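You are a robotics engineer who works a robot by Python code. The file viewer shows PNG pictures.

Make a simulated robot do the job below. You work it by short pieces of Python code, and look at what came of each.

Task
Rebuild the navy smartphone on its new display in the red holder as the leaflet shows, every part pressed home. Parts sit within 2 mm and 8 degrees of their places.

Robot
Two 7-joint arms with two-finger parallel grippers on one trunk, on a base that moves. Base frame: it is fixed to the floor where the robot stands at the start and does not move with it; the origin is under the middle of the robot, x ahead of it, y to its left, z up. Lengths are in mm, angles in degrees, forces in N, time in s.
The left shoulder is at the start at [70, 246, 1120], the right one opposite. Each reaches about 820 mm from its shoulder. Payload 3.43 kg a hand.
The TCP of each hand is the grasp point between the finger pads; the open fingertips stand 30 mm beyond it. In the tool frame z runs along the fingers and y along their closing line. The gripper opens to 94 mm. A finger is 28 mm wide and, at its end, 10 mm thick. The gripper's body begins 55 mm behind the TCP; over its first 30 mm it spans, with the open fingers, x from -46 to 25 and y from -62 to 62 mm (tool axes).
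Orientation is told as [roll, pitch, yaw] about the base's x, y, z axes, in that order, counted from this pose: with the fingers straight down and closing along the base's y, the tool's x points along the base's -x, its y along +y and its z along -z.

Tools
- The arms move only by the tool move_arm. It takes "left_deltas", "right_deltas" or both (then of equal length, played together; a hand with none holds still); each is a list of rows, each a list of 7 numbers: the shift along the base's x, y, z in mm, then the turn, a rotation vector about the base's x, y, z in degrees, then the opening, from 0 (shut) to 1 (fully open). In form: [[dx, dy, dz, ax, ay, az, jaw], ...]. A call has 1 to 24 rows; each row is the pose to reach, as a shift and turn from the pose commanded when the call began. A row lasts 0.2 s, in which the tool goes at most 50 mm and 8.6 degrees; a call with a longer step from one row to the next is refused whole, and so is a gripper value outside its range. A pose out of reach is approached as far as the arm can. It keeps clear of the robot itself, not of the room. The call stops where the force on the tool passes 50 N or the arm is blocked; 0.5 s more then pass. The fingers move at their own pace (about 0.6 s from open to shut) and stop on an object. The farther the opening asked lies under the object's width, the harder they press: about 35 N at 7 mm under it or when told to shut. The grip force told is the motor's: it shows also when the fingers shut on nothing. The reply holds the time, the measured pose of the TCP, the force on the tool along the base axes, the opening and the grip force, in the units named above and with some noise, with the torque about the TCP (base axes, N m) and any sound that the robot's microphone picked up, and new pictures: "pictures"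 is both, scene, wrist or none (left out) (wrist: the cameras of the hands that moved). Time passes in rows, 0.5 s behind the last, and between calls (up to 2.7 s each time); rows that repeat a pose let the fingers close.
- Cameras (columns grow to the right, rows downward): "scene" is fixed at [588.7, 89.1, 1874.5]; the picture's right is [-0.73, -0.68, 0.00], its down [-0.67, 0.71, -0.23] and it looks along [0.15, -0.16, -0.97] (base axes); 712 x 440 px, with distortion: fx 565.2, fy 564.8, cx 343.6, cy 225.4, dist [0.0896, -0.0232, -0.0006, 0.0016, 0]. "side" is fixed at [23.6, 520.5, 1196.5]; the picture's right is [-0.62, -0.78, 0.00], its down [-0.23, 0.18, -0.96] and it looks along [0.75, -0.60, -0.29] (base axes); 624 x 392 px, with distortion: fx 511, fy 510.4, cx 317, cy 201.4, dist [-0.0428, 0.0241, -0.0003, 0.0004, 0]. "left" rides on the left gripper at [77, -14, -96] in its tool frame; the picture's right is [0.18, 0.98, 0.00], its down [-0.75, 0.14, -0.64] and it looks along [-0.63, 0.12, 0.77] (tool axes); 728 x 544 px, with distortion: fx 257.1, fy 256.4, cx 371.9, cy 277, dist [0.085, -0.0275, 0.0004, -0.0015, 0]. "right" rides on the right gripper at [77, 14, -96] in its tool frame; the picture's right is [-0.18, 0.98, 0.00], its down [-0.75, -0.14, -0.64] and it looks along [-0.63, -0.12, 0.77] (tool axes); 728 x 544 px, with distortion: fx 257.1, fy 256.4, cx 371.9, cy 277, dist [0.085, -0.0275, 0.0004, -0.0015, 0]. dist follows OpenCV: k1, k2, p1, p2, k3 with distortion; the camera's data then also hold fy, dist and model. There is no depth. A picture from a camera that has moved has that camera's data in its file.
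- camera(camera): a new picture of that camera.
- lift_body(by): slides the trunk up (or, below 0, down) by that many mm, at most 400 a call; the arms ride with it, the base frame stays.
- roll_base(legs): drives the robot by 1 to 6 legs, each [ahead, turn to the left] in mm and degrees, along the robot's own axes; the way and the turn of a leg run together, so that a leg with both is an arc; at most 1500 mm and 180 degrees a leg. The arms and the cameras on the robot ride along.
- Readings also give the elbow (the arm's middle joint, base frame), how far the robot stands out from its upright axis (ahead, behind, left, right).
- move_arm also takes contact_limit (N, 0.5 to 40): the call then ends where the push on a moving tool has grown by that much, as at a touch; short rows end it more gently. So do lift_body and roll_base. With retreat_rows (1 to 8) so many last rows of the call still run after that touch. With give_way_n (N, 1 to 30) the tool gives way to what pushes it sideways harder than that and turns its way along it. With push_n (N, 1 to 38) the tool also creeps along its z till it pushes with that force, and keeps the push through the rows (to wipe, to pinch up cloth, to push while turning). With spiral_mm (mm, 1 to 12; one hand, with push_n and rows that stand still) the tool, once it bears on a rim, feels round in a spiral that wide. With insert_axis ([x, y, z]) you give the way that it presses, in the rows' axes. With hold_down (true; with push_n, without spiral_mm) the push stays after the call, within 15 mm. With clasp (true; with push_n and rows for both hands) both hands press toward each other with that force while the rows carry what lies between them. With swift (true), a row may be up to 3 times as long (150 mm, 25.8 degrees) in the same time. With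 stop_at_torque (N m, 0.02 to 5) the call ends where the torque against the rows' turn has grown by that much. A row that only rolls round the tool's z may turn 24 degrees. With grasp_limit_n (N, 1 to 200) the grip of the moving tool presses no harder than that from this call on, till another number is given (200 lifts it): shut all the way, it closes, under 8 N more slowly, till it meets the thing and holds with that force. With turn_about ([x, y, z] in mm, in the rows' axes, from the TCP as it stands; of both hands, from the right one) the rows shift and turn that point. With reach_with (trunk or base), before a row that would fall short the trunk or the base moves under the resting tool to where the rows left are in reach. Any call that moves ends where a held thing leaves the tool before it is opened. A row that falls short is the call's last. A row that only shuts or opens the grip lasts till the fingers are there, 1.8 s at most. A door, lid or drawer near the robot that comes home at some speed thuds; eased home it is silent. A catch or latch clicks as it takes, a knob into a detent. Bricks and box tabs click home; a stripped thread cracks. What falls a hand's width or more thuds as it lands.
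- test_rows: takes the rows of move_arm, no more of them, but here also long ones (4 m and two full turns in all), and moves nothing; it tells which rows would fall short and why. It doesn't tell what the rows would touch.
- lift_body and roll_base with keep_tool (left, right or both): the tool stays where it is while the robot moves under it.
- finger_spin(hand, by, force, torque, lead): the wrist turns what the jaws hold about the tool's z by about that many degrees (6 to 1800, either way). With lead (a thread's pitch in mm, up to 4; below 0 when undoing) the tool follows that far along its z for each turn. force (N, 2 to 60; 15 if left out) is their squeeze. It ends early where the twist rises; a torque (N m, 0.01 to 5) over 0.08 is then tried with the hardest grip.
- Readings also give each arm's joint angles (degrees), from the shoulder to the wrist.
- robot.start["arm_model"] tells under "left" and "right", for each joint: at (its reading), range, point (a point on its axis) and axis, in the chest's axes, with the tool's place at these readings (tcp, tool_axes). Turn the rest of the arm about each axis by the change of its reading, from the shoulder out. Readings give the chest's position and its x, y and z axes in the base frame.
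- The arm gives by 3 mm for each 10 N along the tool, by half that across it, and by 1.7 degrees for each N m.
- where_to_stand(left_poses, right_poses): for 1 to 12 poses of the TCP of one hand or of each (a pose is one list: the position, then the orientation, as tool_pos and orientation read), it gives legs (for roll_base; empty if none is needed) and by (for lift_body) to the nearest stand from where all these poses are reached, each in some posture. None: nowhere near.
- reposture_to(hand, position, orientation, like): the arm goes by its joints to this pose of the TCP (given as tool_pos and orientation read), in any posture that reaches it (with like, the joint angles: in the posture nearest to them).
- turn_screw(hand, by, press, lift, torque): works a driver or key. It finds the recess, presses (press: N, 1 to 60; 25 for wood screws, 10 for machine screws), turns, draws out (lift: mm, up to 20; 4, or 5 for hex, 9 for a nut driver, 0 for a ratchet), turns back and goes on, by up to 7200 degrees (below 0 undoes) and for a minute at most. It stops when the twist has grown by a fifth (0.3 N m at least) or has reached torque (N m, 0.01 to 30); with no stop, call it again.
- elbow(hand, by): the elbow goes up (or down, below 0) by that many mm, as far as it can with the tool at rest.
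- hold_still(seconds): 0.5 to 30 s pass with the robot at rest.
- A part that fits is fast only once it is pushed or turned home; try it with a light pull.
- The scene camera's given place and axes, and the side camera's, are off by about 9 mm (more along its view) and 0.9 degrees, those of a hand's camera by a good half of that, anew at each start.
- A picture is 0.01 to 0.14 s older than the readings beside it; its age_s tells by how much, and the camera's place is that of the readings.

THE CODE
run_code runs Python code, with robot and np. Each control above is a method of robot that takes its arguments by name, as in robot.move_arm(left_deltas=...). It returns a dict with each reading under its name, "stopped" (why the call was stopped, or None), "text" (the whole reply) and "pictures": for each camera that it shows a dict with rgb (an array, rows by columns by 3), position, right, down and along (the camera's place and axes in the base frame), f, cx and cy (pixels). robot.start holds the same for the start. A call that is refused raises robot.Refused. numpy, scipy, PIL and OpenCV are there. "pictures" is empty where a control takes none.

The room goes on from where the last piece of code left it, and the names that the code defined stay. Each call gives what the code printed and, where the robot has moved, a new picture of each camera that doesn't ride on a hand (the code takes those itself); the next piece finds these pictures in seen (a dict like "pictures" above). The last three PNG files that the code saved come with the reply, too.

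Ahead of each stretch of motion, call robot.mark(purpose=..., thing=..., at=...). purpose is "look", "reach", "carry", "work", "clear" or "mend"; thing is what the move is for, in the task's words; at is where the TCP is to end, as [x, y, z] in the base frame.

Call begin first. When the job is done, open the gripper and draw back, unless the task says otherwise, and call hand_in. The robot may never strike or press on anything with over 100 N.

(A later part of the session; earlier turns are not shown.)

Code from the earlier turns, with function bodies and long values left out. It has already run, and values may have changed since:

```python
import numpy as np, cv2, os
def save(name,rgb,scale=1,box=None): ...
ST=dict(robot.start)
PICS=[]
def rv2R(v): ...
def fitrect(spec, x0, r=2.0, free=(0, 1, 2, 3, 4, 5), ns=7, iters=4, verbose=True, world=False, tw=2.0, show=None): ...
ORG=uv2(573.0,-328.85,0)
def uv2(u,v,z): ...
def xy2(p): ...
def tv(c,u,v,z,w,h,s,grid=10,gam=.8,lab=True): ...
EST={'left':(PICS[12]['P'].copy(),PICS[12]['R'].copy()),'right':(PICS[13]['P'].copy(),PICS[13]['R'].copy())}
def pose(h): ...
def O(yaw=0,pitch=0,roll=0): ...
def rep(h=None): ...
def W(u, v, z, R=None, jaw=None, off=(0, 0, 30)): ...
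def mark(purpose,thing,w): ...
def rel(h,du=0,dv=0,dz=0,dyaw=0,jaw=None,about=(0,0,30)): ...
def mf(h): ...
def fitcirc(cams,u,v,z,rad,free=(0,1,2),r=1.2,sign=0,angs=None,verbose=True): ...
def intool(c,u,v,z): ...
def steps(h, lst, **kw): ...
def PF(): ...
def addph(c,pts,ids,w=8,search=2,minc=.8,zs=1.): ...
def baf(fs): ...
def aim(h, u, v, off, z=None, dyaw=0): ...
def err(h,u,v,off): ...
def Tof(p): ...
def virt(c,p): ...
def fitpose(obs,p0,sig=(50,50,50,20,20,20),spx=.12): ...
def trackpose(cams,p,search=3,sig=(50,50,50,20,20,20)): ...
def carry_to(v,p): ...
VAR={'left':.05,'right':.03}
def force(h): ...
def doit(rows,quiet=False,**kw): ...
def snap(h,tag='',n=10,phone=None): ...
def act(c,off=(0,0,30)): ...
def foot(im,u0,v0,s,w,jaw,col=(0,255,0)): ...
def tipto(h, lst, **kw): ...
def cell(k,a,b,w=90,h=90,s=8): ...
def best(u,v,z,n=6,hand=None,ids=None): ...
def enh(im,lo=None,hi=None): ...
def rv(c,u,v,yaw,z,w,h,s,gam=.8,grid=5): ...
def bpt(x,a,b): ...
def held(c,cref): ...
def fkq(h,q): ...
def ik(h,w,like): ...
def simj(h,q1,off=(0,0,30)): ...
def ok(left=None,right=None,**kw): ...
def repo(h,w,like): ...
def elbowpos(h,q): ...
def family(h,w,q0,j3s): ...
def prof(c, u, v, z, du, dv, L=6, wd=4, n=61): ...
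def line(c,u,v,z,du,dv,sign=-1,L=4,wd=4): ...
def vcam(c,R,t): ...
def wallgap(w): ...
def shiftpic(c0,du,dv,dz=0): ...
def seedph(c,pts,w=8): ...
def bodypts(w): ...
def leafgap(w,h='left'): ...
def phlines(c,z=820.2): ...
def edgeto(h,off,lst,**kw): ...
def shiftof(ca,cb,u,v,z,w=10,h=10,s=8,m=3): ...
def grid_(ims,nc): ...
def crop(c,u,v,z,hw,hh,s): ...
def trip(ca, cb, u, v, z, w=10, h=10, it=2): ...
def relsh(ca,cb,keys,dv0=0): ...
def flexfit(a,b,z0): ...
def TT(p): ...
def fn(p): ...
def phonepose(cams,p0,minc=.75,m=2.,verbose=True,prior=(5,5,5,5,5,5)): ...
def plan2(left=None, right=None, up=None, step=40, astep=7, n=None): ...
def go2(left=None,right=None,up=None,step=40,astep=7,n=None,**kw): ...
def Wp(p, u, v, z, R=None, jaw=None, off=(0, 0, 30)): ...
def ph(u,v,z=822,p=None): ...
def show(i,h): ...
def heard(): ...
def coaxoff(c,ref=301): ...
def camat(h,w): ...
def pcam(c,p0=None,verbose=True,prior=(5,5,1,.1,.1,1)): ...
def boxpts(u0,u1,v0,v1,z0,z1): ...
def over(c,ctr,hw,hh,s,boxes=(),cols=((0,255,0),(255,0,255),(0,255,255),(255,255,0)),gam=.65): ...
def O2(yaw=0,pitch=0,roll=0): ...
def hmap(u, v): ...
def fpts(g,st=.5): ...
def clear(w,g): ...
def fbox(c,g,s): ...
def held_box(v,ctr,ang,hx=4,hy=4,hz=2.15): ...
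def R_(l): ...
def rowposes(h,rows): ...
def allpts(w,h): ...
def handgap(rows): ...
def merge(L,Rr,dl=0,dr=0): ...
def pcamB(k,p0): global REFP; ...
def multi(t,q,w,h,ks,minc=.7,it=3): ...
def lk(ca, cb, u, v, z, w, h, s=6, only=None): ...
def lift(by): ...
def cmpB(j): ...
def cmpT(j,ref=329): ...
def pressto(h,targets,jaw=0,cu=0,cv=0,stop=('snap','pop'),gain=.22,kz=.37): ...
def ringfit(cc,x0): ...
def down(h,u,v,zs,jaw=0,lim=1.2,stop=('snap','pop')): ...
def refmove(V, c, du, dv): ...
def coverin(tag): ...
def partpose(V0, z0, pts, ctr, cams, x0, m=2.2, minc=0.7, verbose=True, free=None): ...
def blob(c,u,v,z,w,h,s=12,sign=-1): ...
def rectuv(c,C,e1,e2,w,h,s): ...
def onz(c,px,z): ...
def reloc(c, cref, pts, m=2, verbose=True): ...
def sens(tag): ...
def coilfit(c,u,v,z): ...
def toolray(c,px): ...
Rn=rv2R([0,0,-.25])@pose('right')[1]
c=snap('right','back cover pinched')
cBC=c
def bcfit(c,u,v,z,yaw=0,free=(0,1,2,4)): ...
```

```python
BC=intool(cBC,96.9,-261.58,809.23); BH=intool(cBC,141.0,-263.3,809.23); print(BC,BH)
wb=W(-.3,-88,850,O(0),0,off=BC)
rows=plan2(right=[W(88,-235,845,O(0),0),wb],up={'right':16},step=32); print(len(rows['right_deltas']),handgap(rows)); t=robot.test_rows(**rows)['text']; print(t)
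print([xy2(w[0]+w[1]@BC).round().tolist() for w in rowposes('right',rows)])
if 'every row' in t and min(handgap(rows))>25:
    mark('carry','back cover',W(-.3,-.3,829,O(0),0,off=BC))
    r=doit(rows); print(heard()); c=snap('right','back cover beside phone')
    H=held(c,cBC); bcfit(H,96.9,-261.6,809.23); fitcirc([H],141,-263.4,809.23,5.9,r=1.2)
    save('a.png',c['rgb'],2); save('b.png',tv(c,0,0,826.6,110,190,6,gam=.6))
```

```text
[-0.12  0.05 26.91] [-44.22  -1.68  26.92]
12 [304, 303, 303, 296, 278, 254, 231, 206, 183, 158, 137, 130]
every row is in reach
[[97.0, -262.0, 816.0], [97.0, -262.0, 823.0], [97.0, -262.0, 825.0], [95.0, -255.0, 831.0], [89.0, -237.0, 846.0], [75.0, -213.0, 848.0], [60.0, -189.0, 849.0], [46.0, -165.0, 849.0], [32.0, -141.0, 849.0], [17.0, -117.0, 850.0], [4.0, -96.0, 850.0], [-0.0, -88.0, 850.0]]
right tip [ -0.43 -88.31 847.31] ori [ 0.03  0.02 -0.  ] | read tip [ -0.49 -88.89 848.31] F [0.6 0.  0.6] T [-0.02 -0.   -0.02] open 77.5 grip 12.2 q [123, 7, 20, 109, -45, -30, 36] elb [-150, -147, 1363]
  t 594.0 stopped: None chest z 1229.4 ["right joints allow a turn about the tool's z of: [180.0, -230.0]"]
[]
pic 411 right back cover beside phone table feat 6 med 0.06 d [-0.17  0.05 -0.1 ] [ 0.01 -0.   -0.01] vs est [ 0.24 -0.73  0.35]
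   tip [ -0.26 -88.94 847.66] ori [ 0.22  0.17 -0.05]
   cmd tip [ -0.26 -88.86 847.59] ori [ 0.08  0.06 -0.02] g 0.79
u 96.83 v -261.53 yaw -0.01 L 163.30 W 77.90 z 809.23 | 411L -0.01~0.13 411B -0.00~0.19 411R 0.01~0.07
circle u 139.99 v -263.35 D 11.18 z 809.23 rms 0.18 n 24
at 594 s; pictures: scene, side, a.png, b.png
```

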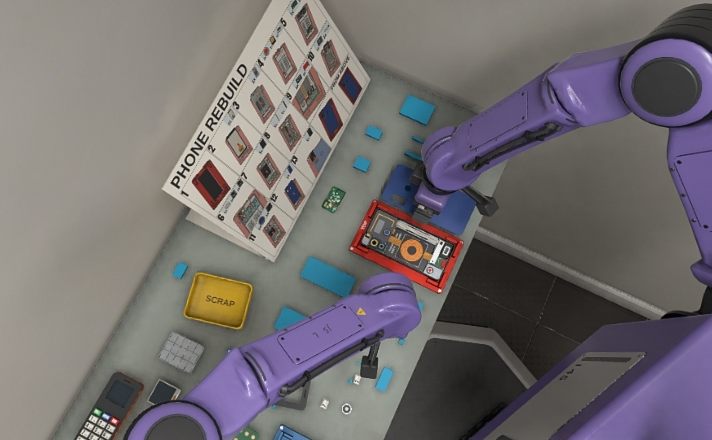

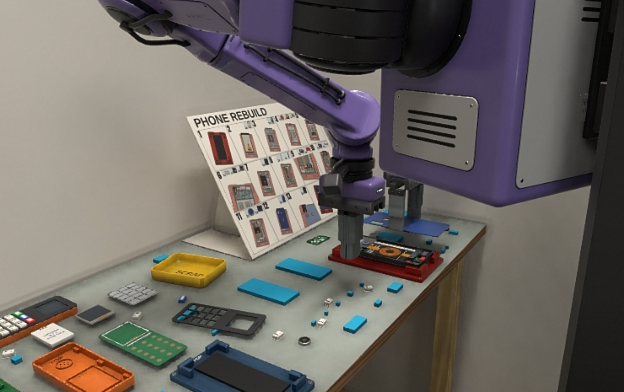

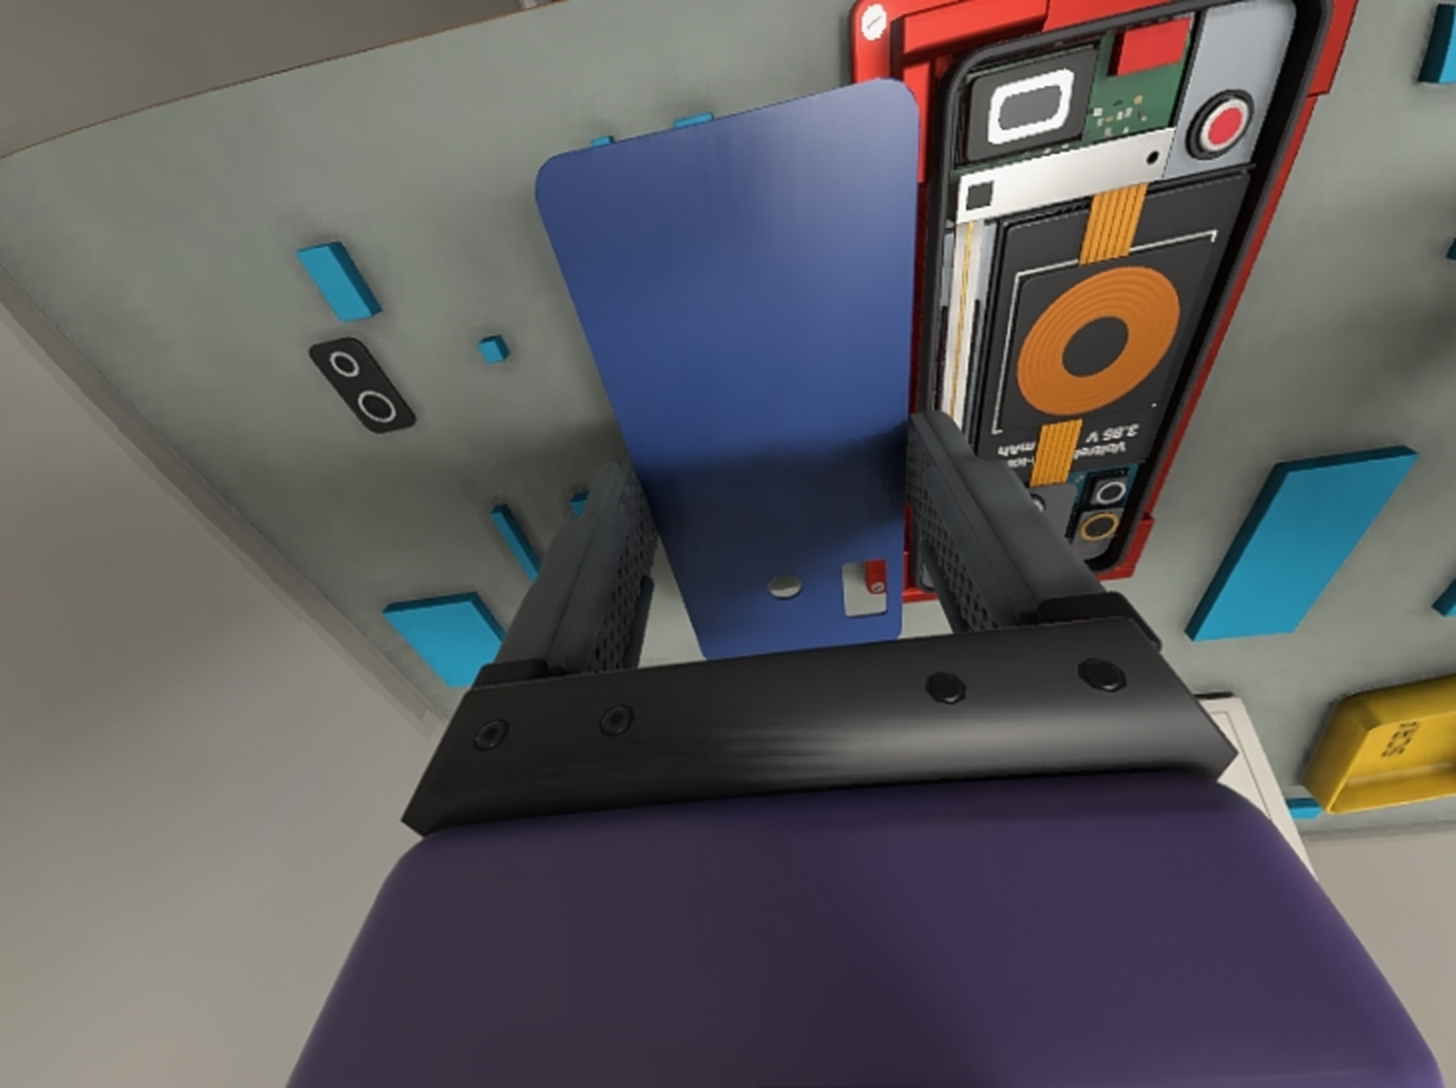

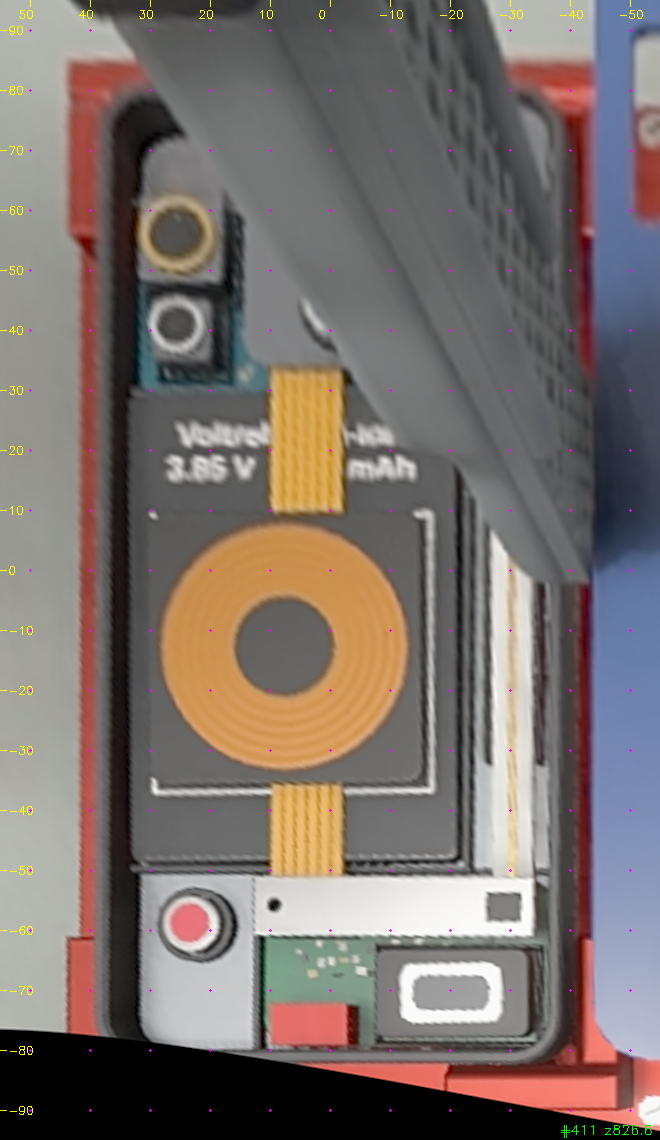

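```python
c411=c
v405=reloc(PICS[405],c411,[(-55.7,-28.7,825,9,9),(-55.7,9.8,825,6,6),(-70,-20,824.4,22,13),(20,-8,823.1,10,9),(20,21,823.1,16,10),(-36,-15,823.1,6,6)])
for k,vv in ((411,c411),):
    for z in (825.2,825.8,826.4): fitcirc([vv],-12.4,8,z,20.5,r=1.2)
print(trip(c411,v405,-29,8,825.8,22,10),trip(c411,v405,-13,-10,825.8,7,18))
fitcirc([c411,v405],-12.4,8,825.8,20.5,r=1,free=(0,1,2,3),angs=np.arange(140,400,10))
print([line(c411,-36.3,v_,823.1,1,0,sign=1,L=2,wd=4)[0] for v_ in (25,-8)],[line(c411,u_,-15.6,823.1,0,1,sign=1,L=2,wd=6)[1] for u_ in (5,-25)])
xF=fitrect([(c411,'L',-70,70,0),(c411,'B',-28,5,0),(PICS[380],'B',-28,28,0),(PICS[366],'L',-10,40,0),(PICS[366],'R',-10,40,0),(PICS[375],'L',0,70,0),(PICS[375],'T',-15,28,0),(PICS[373],'T',0,28,0),(PICS[373],'L',20,70,0),(PICS[383],'R',-70,-20,0),(PICS[384],'R',-70,-20,0)],[-.4,-.3,0.1,81.65,38.8,826.6],free=(0,1,2,3,4),r=1.0)
```

```text
reloc [-0.62  0.9  -0.32] n 6 rms 0.22
circle u -12.16 v 8.42 D 41.18 z 825.20 rms 0.05 n 24
circle u -12.43 v 8.07 D 41.02 z 825.80 rms 0.05 n 24
circle u -12.70 v 7.73 D 40.86 z 826.40 rms 0.05 n 24
([-29.16, 7.72, 826.28], 0.74, 0.0) ([-11.29, -8.3, 821.86], 0.72, 0.1)
circle u -12.43 v 8.09 D 40.93 z 825.81 rms 0.16 n 52
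[-36.03, -35.83] [-15.35, -15.49]
u -0.22 v -0.11 yaw -0.17 L 163.85 W 77.75 z 826.60 | 411L 0.13~0.10 411B 0.13~0.14 380B -0.07~0.14 366L -0.10~0.04 366R -0.08~0.06 375L 0.16~0.08 375T -0.41~0.54 373T 0.07~0.13 373L -0.59~0.41 383R 0.02~0.05 384R 0.03~0.07
at 594 s; pictures: none, as the robot has not moved
```

```python
EST['right']=(c411['P'].copy(),c411['R'].copy()); VAR['right']=.1
Rb=O(-.15)
rows=plan2(right=[W(-.25,-12,846,Rb,0,off=BC),W(-.25,-.1,840,Rb,0,off=BC),W(-.25,-.1,835,Rb,0,off=BC)],step=26); print(handgap(rows))
r=doit(rows); c=snap('right','back cover over phone'); print(heard(),'cover',act(c,BC),'hole',act(c,BH))
H=held(c,cBC); bcfit(H,96.9,-261.6,809.23)
save('a.png',c['rgb'],2); save('b.png',np.hstack([tv(c,0,0,826.6,110,200,6,gam=.6),tv(c,0,0,act(c,BC)[2],110,200,6,gam=.6)]))
```

```text
[124, 105, 84, 62, 44, 42]
right tip [ -0.32   0.09 832.06] ori [ 0.04 -0.02 -0.14] | read tip [  0.01   1.49 832.93] F [-0.4  0.6 -0.2] T [-0.02 -0.03 -0.04] open 77.5 grip 12.5 q [123, -8, 24, 110, -44, -24, 48] elb [-118, -75, 1357]
  t 595.7 stopped: None chest z 1227.6 ["right joints allow a turn about the tool's z of: [70.0, -250.0]"]
pic 412 right back cover over phone table feat 8 med 0.15 d [-0.37 -0.43 -0.27] [-0.02 -0.   -0.03] vs est [0.12 0.7  0.38]
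   tip [ -0.11   0.92 832.45] ori [ 0.29 -0.19 -0.09]
   cmd tip [ -0.22   0.56 832.3 ] ori [ 0.11 -0.07 -0.13] g 0.61
[] cover [ -0.     0.96 835.54] hole [ 44.1   -0.85 835.67]
u 96.70 v -261.57 yaw 0.04 L 163.30 W 77.99 z 809.23 | 412L -0.01~0.05 412B -0.09~0.29 412R -0.01~0.03
at 596 s; pictures: scene, side, a.png, b.png
```

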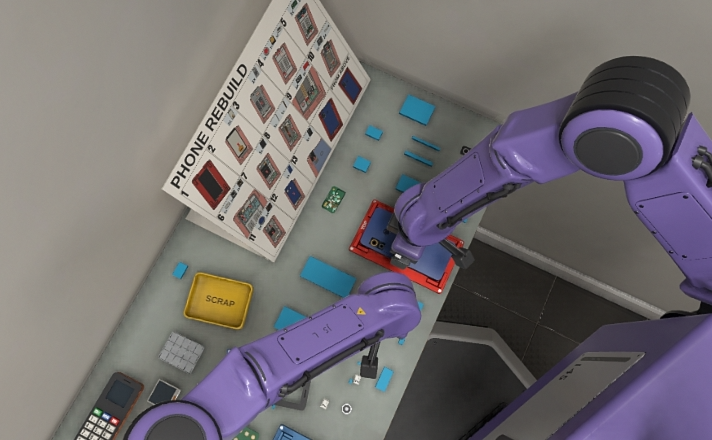

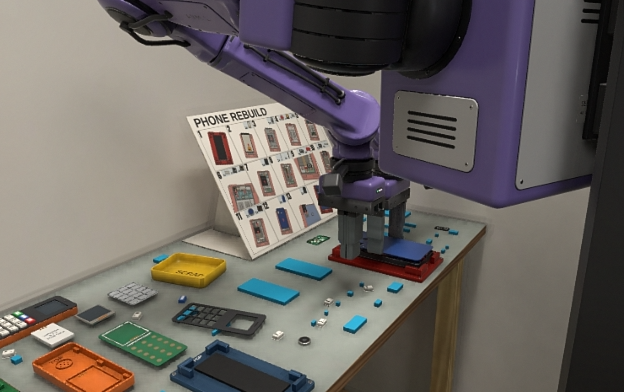

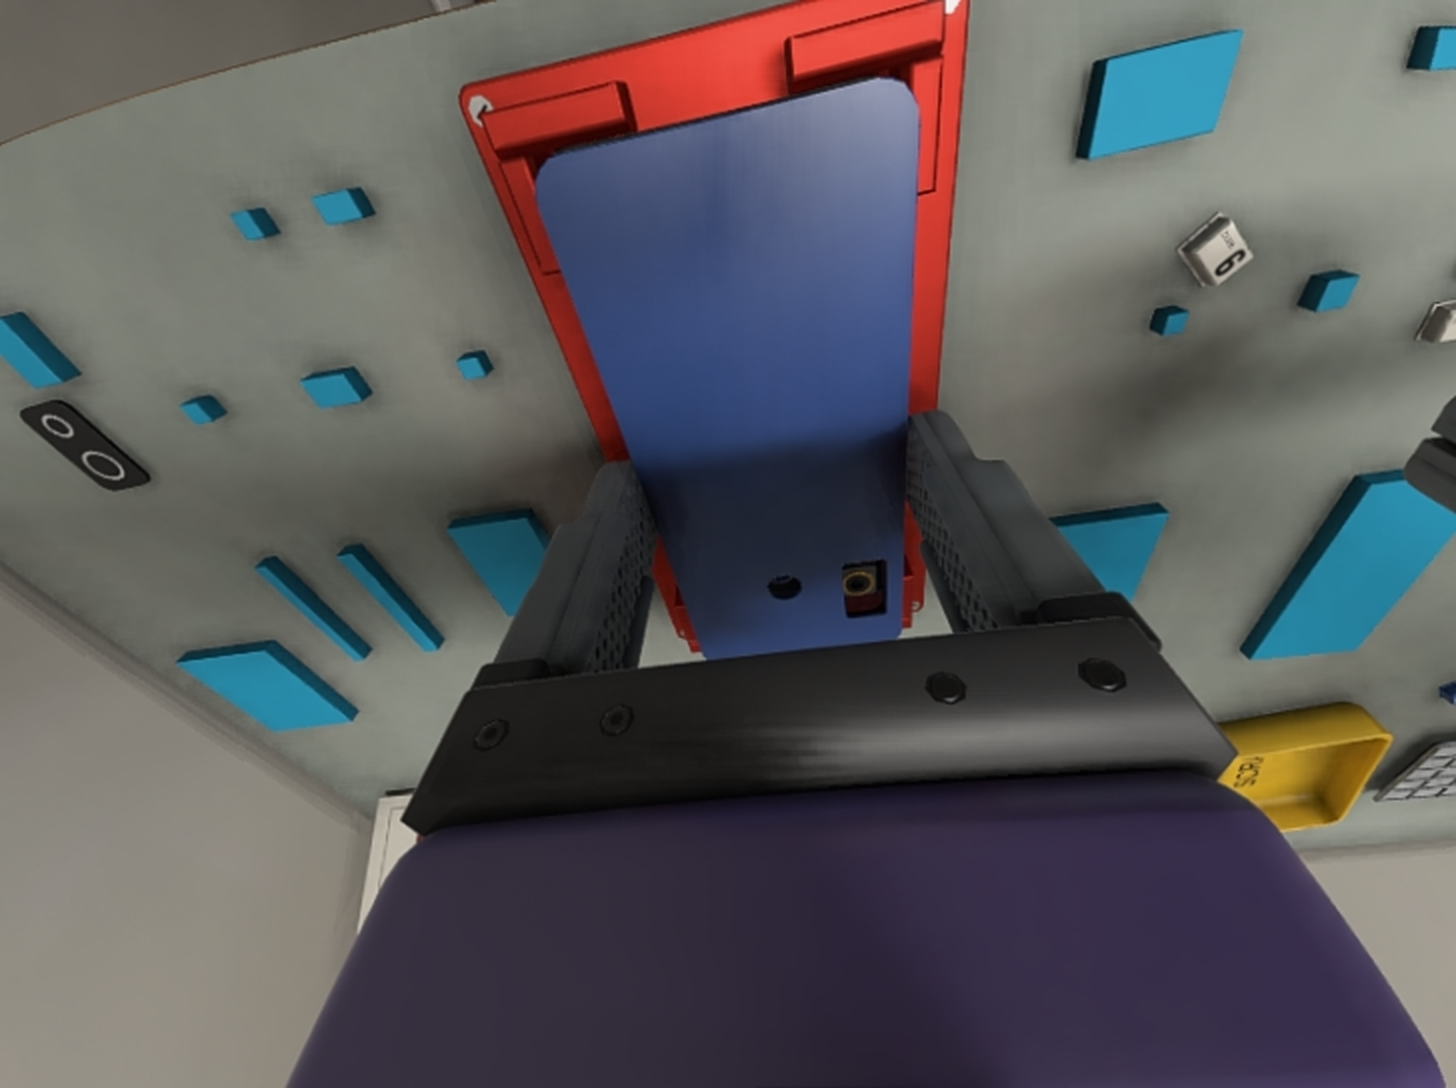

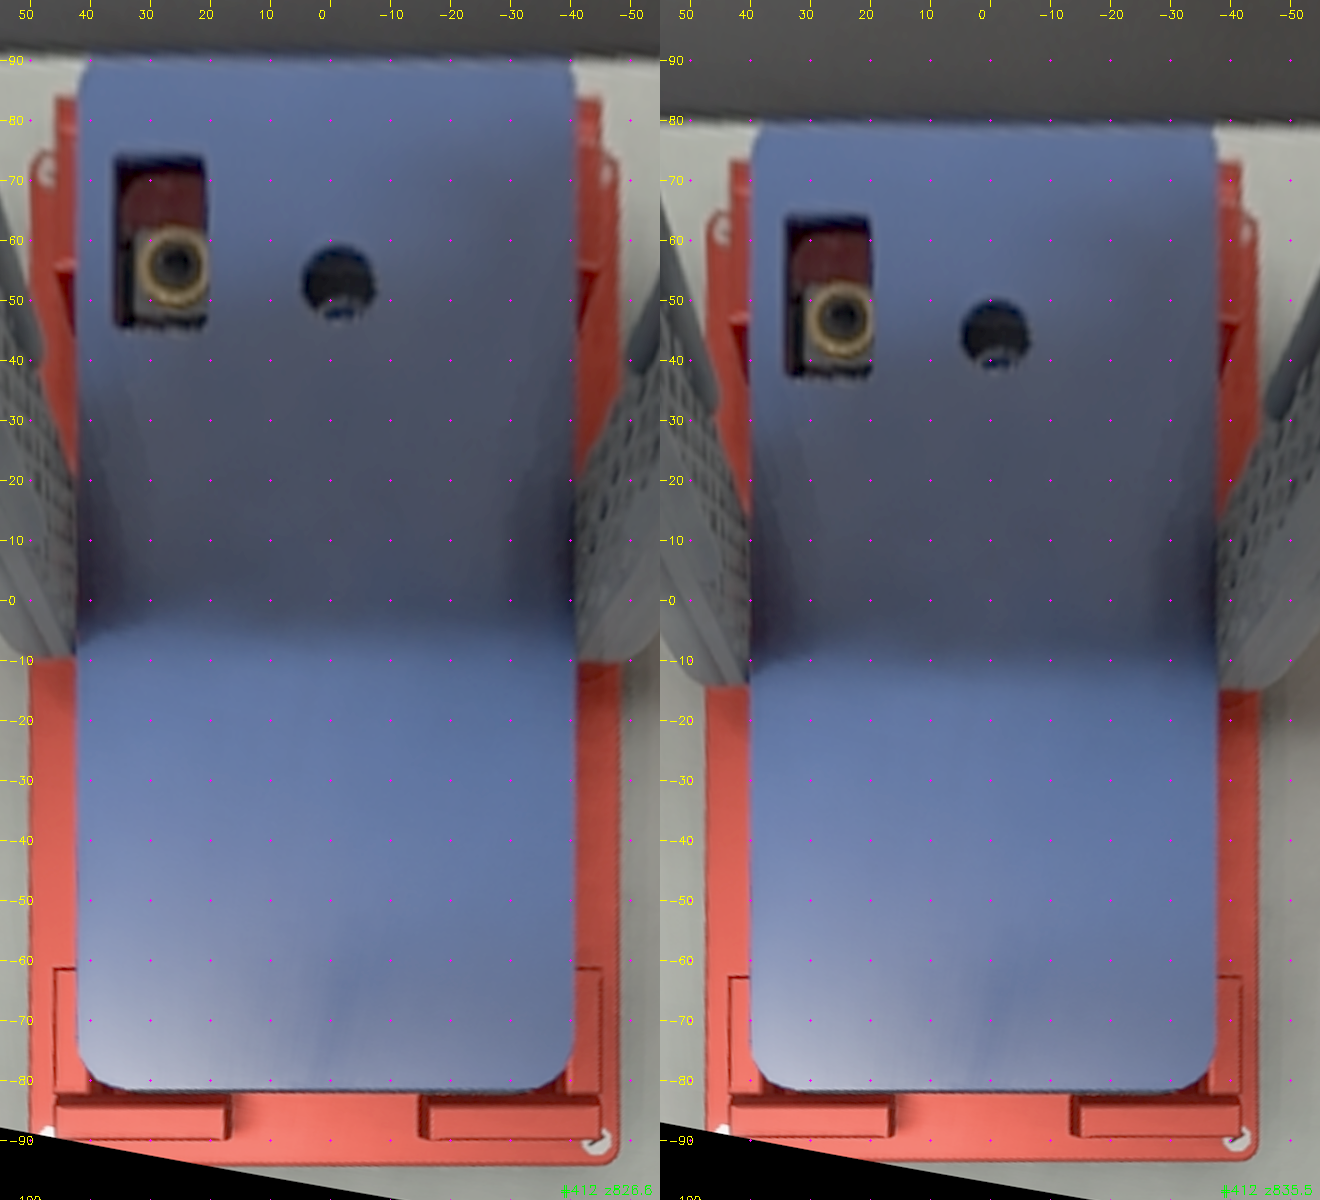

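```python
for k in (375,411,412,373): print(k,end=' '); fitcirc([k],56.7,25.7,825.8,6.1,r=.9,sign=-1)
c412=c; EST['right']=(c['P'].copy(),c['R'].copy()); VAR['right']=.1
r=go2(right=[W(-.3,-.15,832,Rb,0,off=BC),W(-.3,-.15,830.2,Rb,0,off=BC)],n=3)
HOLD=[(-86,18,822,8,10),(-86,-17,822,8,10),(-61.5,43,822,6,8),(-61.5,-43,822,6,8),(-90,-50,812,8,8),(-68,108,807.9,40,30)]
def bcs(tag):
    c=snap('right',tag); print('cover',act(c,BC),'hole',act(c,BH)); 
    save('b.png',np.hstack([tv(c,50,10,827.5,70,50,10,gam=.5),tv(c,-75,0,826.6,100,50,10,gam=.6)])); return c
c=bcs('back cover low'); fitcirc([c],56.7,25.7,825.8,6.1,r=.9,sign=-1,angs=np.arange(100,260,10)); fitcirc([c],43.6,-1.8,827.75,4.35,r=.8,sign=1)
```

```text
375 circle u 56.68 v 26.04 D 12.24 z 825.80 rms 0.07 n 24
411 circle u 56.84 v 26.20 D 12.41 z 825.80 rms 0.12 n 24
412 circle u 56.58 v 26.12 D 12.55 z 825.80 rms 0.16 n 24
373 circle u 57.17 v 26.86 D 12.23 z 825.80 rms 0.09 n 24
right tip [ -0.45  -0.15 827.09] ori [-0.03 -0.01 -0.2 ] | read tip [ -0.67   0.37 826.87] F [-0.1  0.1  1.8] T [ 0.08 -0.02  0.03] open 77.5 grip 11.5 q [122, -9, 23, 109, -44, -23, 49] elb [-113, -69, 1355]
  t 596.7 stopped: None chest z 1227.7 ["right joints allow a turn about the tool's z of: [70.0, -250.0]"]
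pic 413 right back cover low table feat 8 med 0.15 d [-0.26 -0.26 -0.35] [-0.02 -0.   -0.02] vs est [-0.62  0.32 -0.64]
   tip [ -1.06   0.01 826.45] ori [-0.35 -0.01 -0.6 ]
   cmd tip [ -0.74  -0.05 826.78] ori [-0.13 -0.01 -0.32] g 0.48
cover [ -0.94   0.07 829.54] hole [ 43.14  -2.12 829.55]
circle u 56.89 v 25.84 D 13.08 z 825.80 rms 0.17 n 16
circle u 43.89 v -2.19 D 8.20 z 827.75 rms 0.12 n 24
at 597 s; pictures: scene, side, b.png
```

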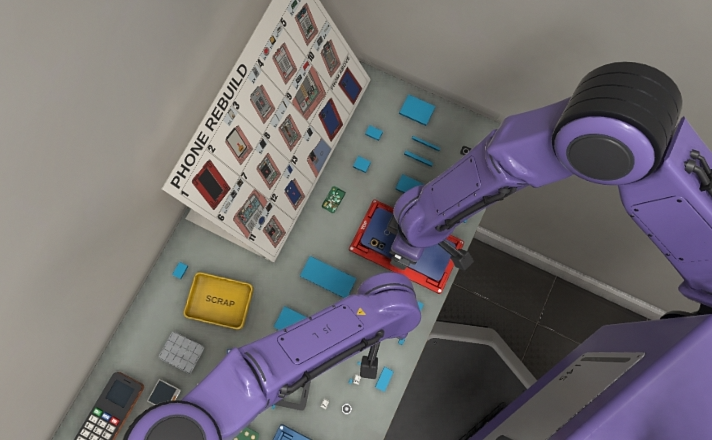

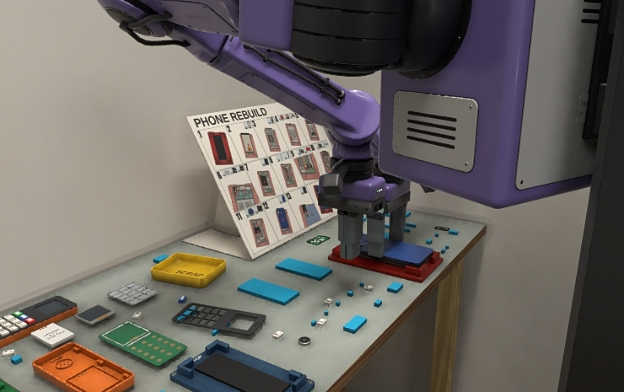

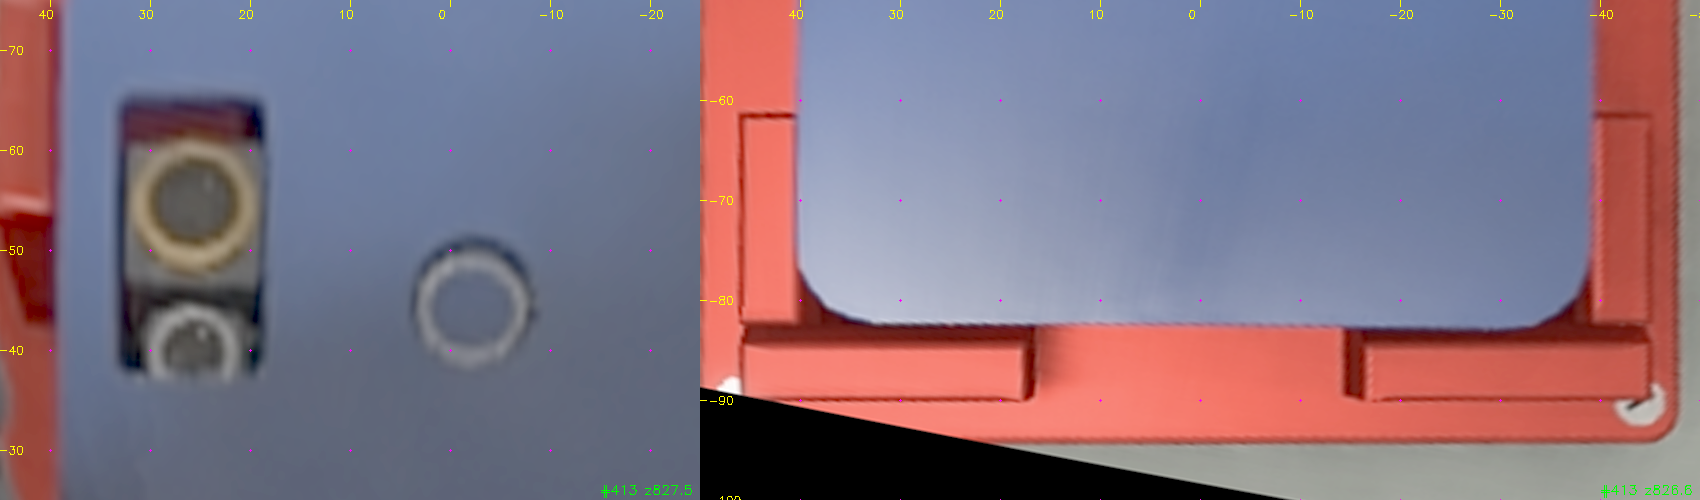

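```python
bcfit(held(c,cBC),96.9,-261.6,809.23)
p0,R0=pose('right')
def smallmove(h,lst,jaw=0,about=(0,0,30),**kw):
    # rows (du,dv,dz,rot about u,rot about v,rot about z) about the fingertips
    p,R=pose(h); t=p+R@np.array(about,float); rows=[]
    for du,dv,dz,a,b,g in lst:
        rv_=uv2(a,b,g)-ORG; R2=rv2R(rv_)@R; P2=t+uv2(du,dv,dz)-ORG-R2@np.array(about,float); rows.append((P2-p).round(3).tolist()+rv_.round(3).tolist()+[min(1,jaw/94.)])
    return doit({h+'_deltas':rows},quiet=True,**kw)
smallmove('right',[(0,0,.7,.1,0,0),(.55,-.1,.7,.2,0,.35)]+[(.55,-.1,.3,.2,0,.35)]*3); print(mf('right'),heard()); show(-1,'right')
c=bcs('back cover low 2'); fitcirc([c],43.6,-1.8,827.75,4.35,r=.8,sign=1); bcfit(held(c,cBC),96.9,-261.6,809.23)
```

```text
u 96.89 v -261.58 yaw 0.02 L 163.30 W 78.05 z 809.23 | 413L -0.01~0.08 413B -0.01~0.04 413R -0.03~0.07
[-0.09  0.47 -0.28] []
-1 597.7 tip [ -1.2  -0.9 827.7] cnr [-15.2 -10.8 827.8] [-0.3   0.   -0.16] F [-0.6  0.8  0.3] mean [-0.09  0.47 -0.28] T [-0.02 -0.02 -0.02] 77.5 None []
pic 414 right back cover low 2 table feat 8 med 0.15 d [-0.11 -0.48 -0.38] [-0.02 -0.01 -0.02] vs est [-0.33 -0.37 -0.07]
   tip [ -0.54  -0.69 827.04] ori [-0.29  0.01 -0.1 ]
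   cmd tip [ -0.32  -0.33 827.09] ori [-0.06 -0.   -0.02] g 0.33
cover [ -0.41  -0.63 830.13] hole [ 43.68  -2.44 830.13]
circle u 43.94 v -2.20 D 8.32 z 827.75 rms 0.21 n 24
u 96.82 v -261.59 yaw 0.02 L 163.30 W 78.02 z 809.23 | 414L -0.01~0.09 414B 0.01~0.06 414R -0.03~0.07
at 598 s; pictures: scene, side, b.png
```

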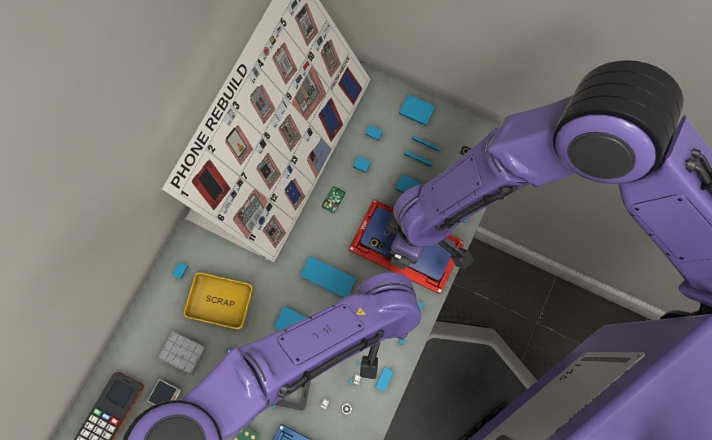

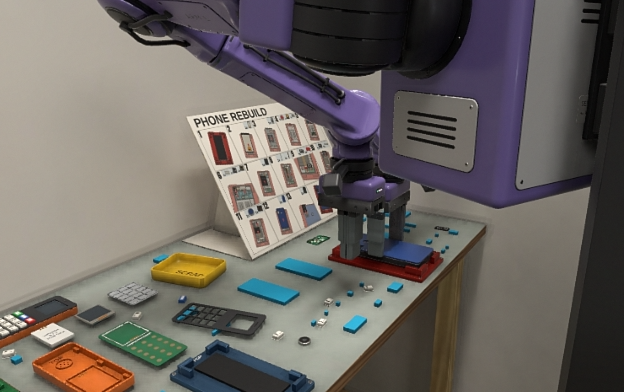

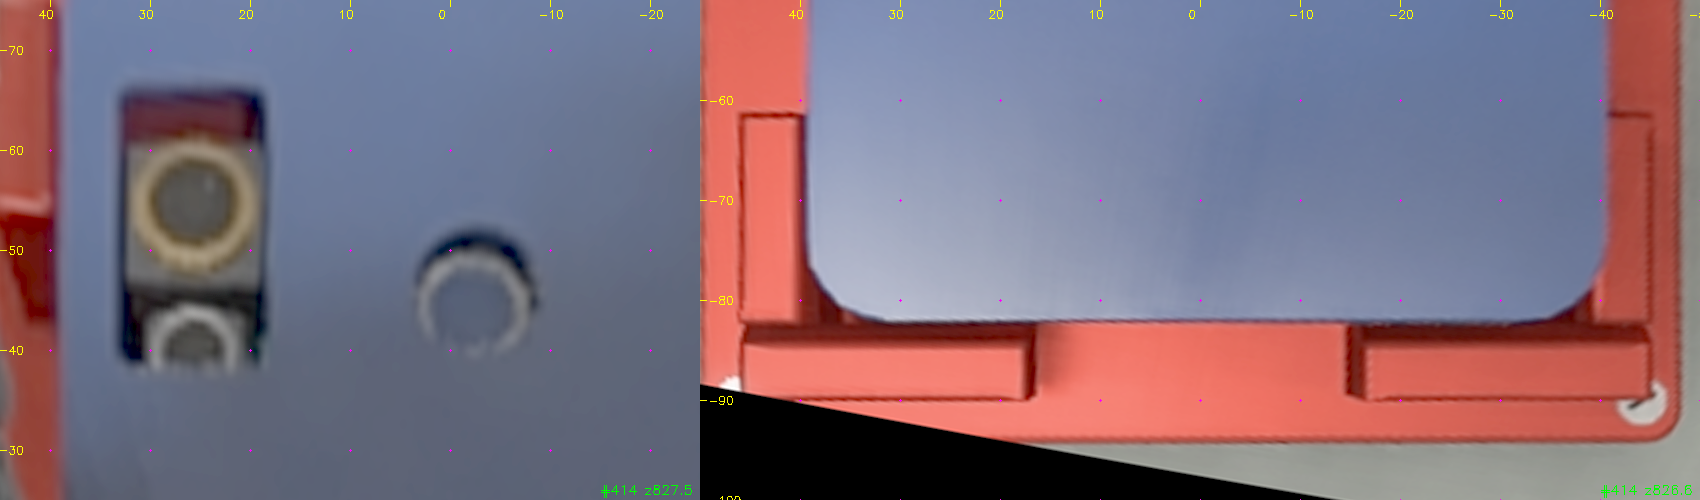

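```python
smallmove('right',[(.15,.3,-.4,0,0,-.03)]+[(.15,.3,-.9,0,0,-.03)]*3); print(mf('right'),heard()); show(-1,'right')
c=bcs('back cover low 3'); fitcirc([c],43.6,-1.8,827.75,4.35,r=.8,sign=1); bcfit(held(c,cBC),96.9,-261.6,809.23)
```

```text
[-0.53  0.25  1.97] []
-1 598.6 tip [ -0.4  -0.  826.4] cnr [-14.4 -10.  826.4] [-0.2   0.   -0.16] F [-0.3  0.2  2.8] mean [-0.53  0.25  1.97] T [0.01 0.04 0.03] 77.5 None []
pic 415 right back cover low 3 table feat 8 med 0.13 d [-0.27 -0.68 -0.31] [-0.02 -0.   -0.03] vs est [ 0.07 -0.16  0.17]
   tip [ -0.1   -0.26 826.34] ori [-0.25  0.   -0.12]
   cmd tip [ -0.15  -0.01 826.11] ori [-0.06 -0.   -0.05] g 0.06
cover [  0.03  -0.2  829.42] hole [ 44.12  -2.02 829.42]
circle u 44.01 v -2.17 D 8.24 z 827.75 rms 0.21 n 24
u 96.75 v -261.59 yaw 0.01 L 163.30 W 78.03 z 809.23 | 415L -0.01~0.11 415B -0.06~0.16 415R -0.02~0.05
at 599 s; pictures: scene, side, b.png
```

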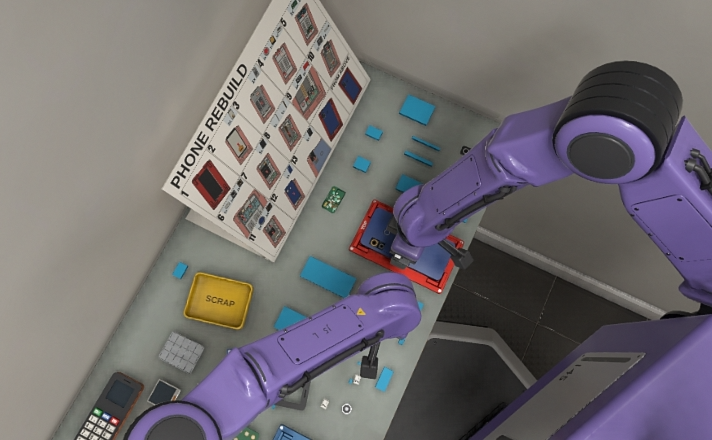

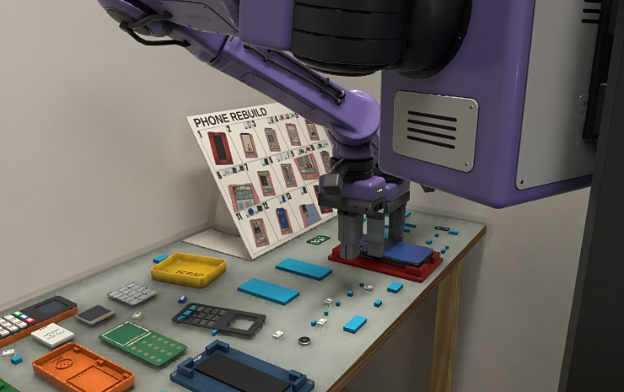

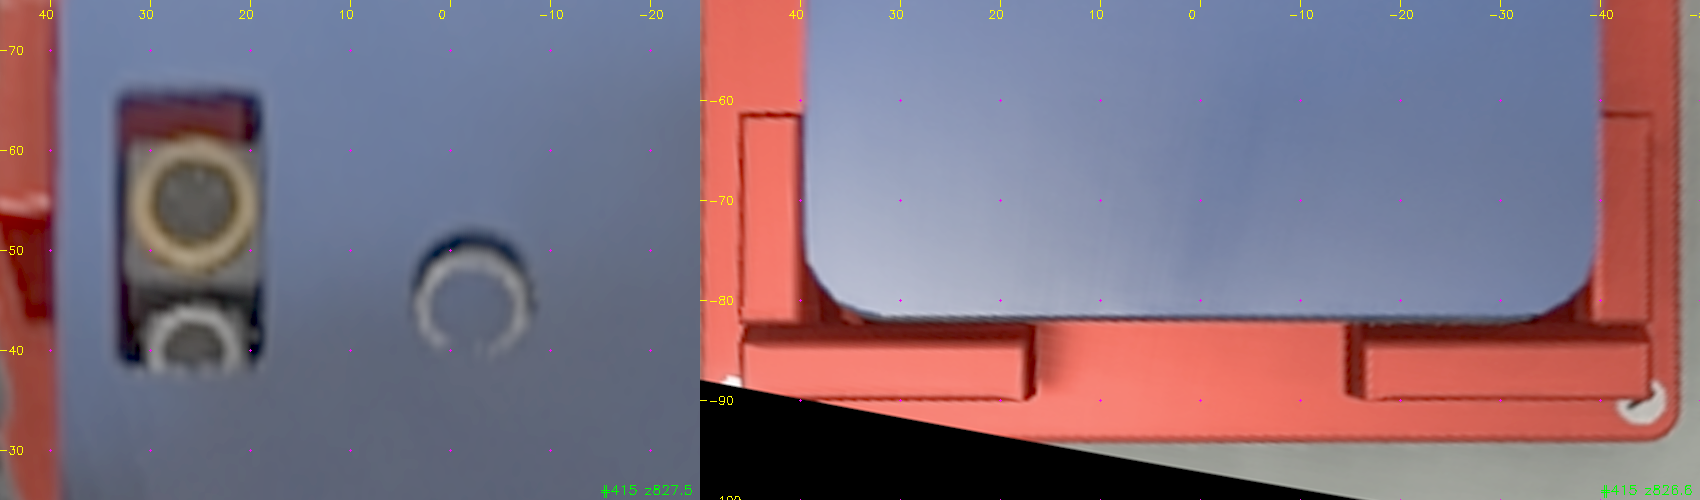

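```python
mark('clear','back cover',rel('right',-.15,0,.55))
steps('right',[(-.15,0,.55,0),(-.15,0,.55,82),(-.15,0,.55,82),(-.15,0,.55,82)],quiet=True); rep('right'); print(mf('right'),heard())
c=bcs('back cover let go'); fitcirc([c],43.6,-1.8,827.75,4.35,r=.8,sign=1)
x=fitrect([(c,'L',-70,-25,0),(c,'B',-28,28,0),(c,'R',-70,-25,0),(c,'L',50,68,0),(c,'R',50,68,0)],[0,-.2,-.1,81.65,39.0,829.4],free=(0,1,2,5),r=1.0)
for z in (828.2,829.4): fitcirc([c],44,-2,z,5.85,r=.8,angs=np.arange(-70,71,10),free=(0,1))
```

```text
right tip [ -0.29  -0.   826.66] ori [-0.08 -0.   -0.05] | read tip [  0.08   0.5  826.55] F [-0.6 -0.2  0.3] T [ 0.01  0.02 -0.02] open 82.3 grip 0.1 q [122, -9, 23, 109, -44, -24, 48] elb [-118, -70, 1353]
  t 599.7 stopped: None chest z 1227.6 ["right joints allow a turn about the tool's z of: [80.0, -250.0]"]
[ 0.07  0.03 -0.27] []
pic 416 right back cover let go table feat 8 med 0.17 d [-0.3  -0.6  -0.29] [-0.02 -0.   -0.03] vs est [ 0.25 -0.2  -0.47]
   tip [ -0.04  -0.28 826.18] ori [-0.24  0.01 -0.11]
   cmd tip [ -0.22  -0.08 826.54] ori [-0.13  0.   -0.07] g 0.26
cover [  0.09  -0.22 829.27] hole [ 44.18  -2.04 829.27]
circle u 43.94 v -2.20 D 8.22 z 827.75 rms 0.14 n 24
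u -0.45 v -0.01 yaw -0.09 L 163.30 W 78.00 z 829.66 | 416L 0.01~0.09 416B 0.01~0.04 416R -0.02~0.08
circle u 43.15 v -2.20 D 11.70 z 828.20 rms 0.18 n 15
circle u 43.98 v -2.09 D 11.70 z 829.40 rms 0.08 n 15
at 600 s; pictures: scene, side, b.png
```

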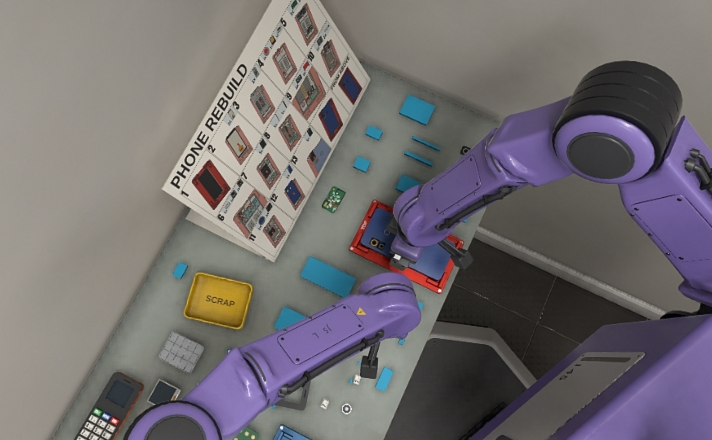

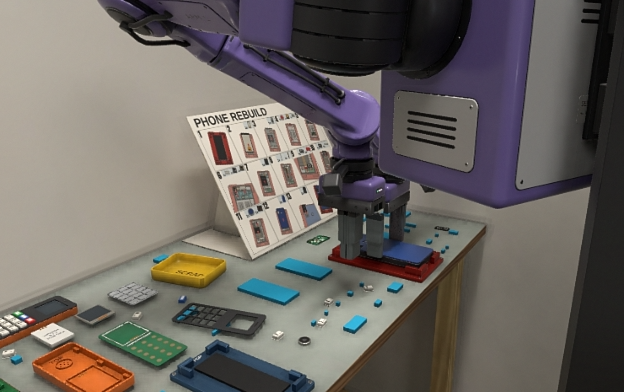

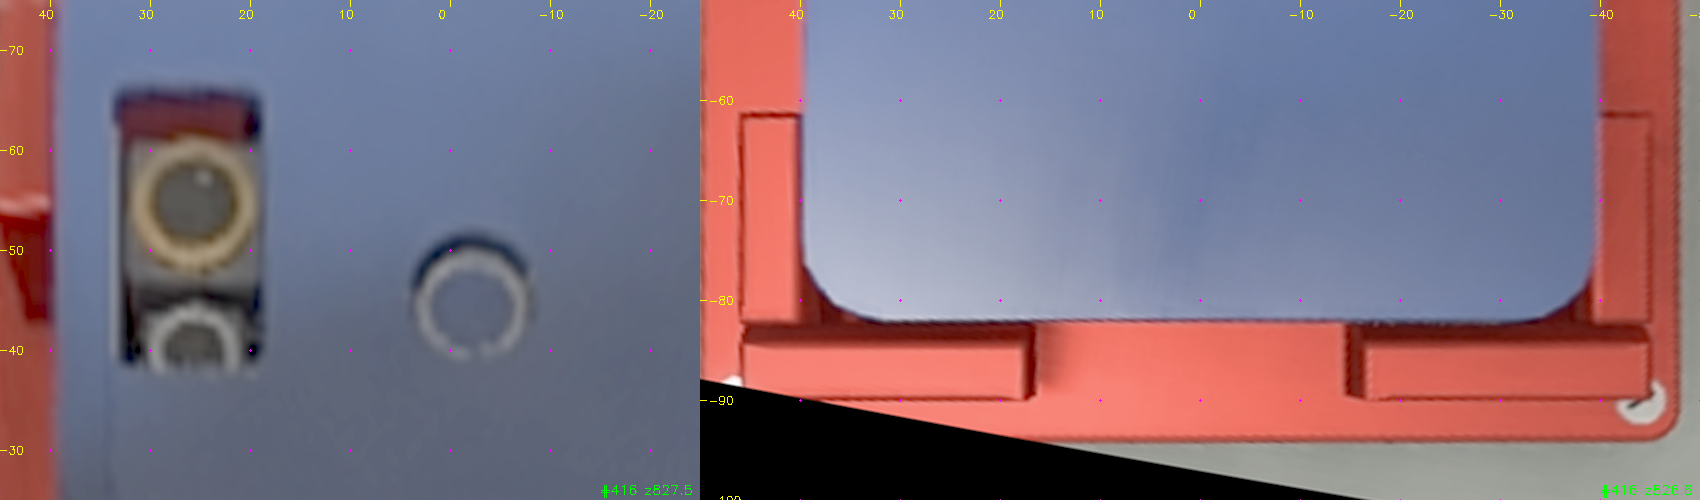

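```python
mark('work','back cover',W(-.3,-.1,827.3))
tipto('right',[(-.3,-.1,830.5,82),(-.3,-.1,834,82),(-.3,-.1,835,50),(-.3,-.1,835,15),(-.3,-.1,834,0),(-.3,-.1,832,0)]+[(-.3,-.1,830.6,0)]*3,quiet=True,grasp_limit_n=30); rep('right'); print(mf('right'),heard())
c=snap('right','back cover pre-press')
def bctop(c,z=829.4): return fitrect([(c,'L',-70,60,0),(c,'B',-28,28,0),(c,'R',-70,40,0)],[-.3,-.1,-.1,81.65,39.0,z],free=(0,1,2,5),r=1.0)
x=bctop(c)
```

```text
right tip [ -0.29  -0.1  830.63] ori [-0.15  0.   -0.08] | read tip [  0.2    0.11 831.53] F [ 0.5 -0.1 -0.3] T [-0.01  0.01 -0.02] open 0.1 grip 3.4 q [122, -9, 24, 110, -43, -24, 48] elb [-119, -71, 1360]
  t 603.0 stopped: None chest z 1227.6 ["right joints allow a turn about the tool's z of: [80.0, -250.0]"]
[ 0.06 -0.03 -0.37] []
pic 417 right back cover pre-press table feat 8 med 0.14 d [-0.2  -0.18 -0.1 ] [-0.01  0.    0.  ] vs est [ 0.45 -0.12  0.63]
   tip [  0.16  -0.28 831.26] ori [-0.28  0.01 -0.09]
   cmd tip [ -0.19  -0.15 830.76] ori [-0.19  0.   -0.08] g 0.22
u -0.41 v -0.03 yaw -0.13 L 163.30 W 78.00 z 829.58 | 417L 0.01~0.04 417B 0.01~0.04 417R -0.01~0.03
at 603 s; pictures: scene, side
```

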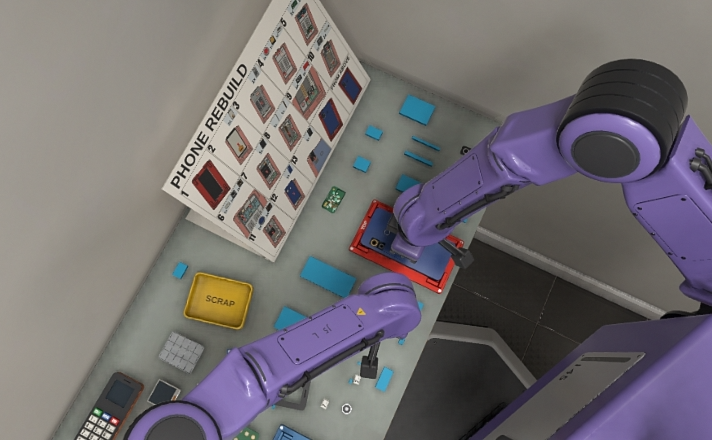

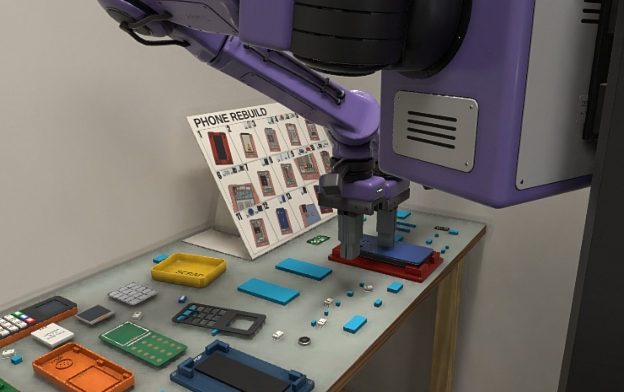

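```python
down('right',-.3,-.1,[828.4,827.7,827.1])
if not heard(): hs=pressto('right',(3.5,5,6.5),0)
show(-1,'right'); c=snap('right','back cover pressed'); x=bctop(c,828.8)
```

```text
828.4 tip [ -0.31  -0.1  828.42] ori [-0.19  0.   -0.08] [0.34 0.23 0.62] []
827.7 tip [ -0.31  -0.08 827.69] ori [-0.19  0.   -0.08] [-0.46  0.11  2.35] []
3.5 tip [ -0.32  -0.06 827.27] ori [-0.19  0.   -0.08] [-0.05 -0.22  3.42] []
5 tip [ -0.33  -0.07 826.65] ori [-0.2   0.   -0.08] [-0.29 -0.61  3.98] ['heard: snap']
-1 606.2 tip [ -1.2   0.2 826.9] cnr [-15.2  -9.8 827. ] [-0.3   0.   -0.16] F [-0.6 -0.8  3.9] mean [-0.29 -0.61  3.98] T [-0.05 -0.   -0.03] 0.1 None ['heard: snap']
pic 418 right back cover pressed table feat 8 med 0.14 d [ 0.15 -0.06  0.05] [-0.01 -0.01  0.03] vs est [-0.26 -0.21  0.58]
   tip [ -0.61  -0.32 827.23] ori [-0.29  0.03 -0.09]
   cmd tip [ -0.34  -0.07 826.61] ori [-0.2   0.   -0.08] g 0.05
u -0.53 v 0.08 yaw -0.09 L 163.30 W 78.00 z 828.26 | 418L -0.02~0.07 418B -0.01~0.02 418R 0.01~0.03
at 606 s; pictures: scene, side
```

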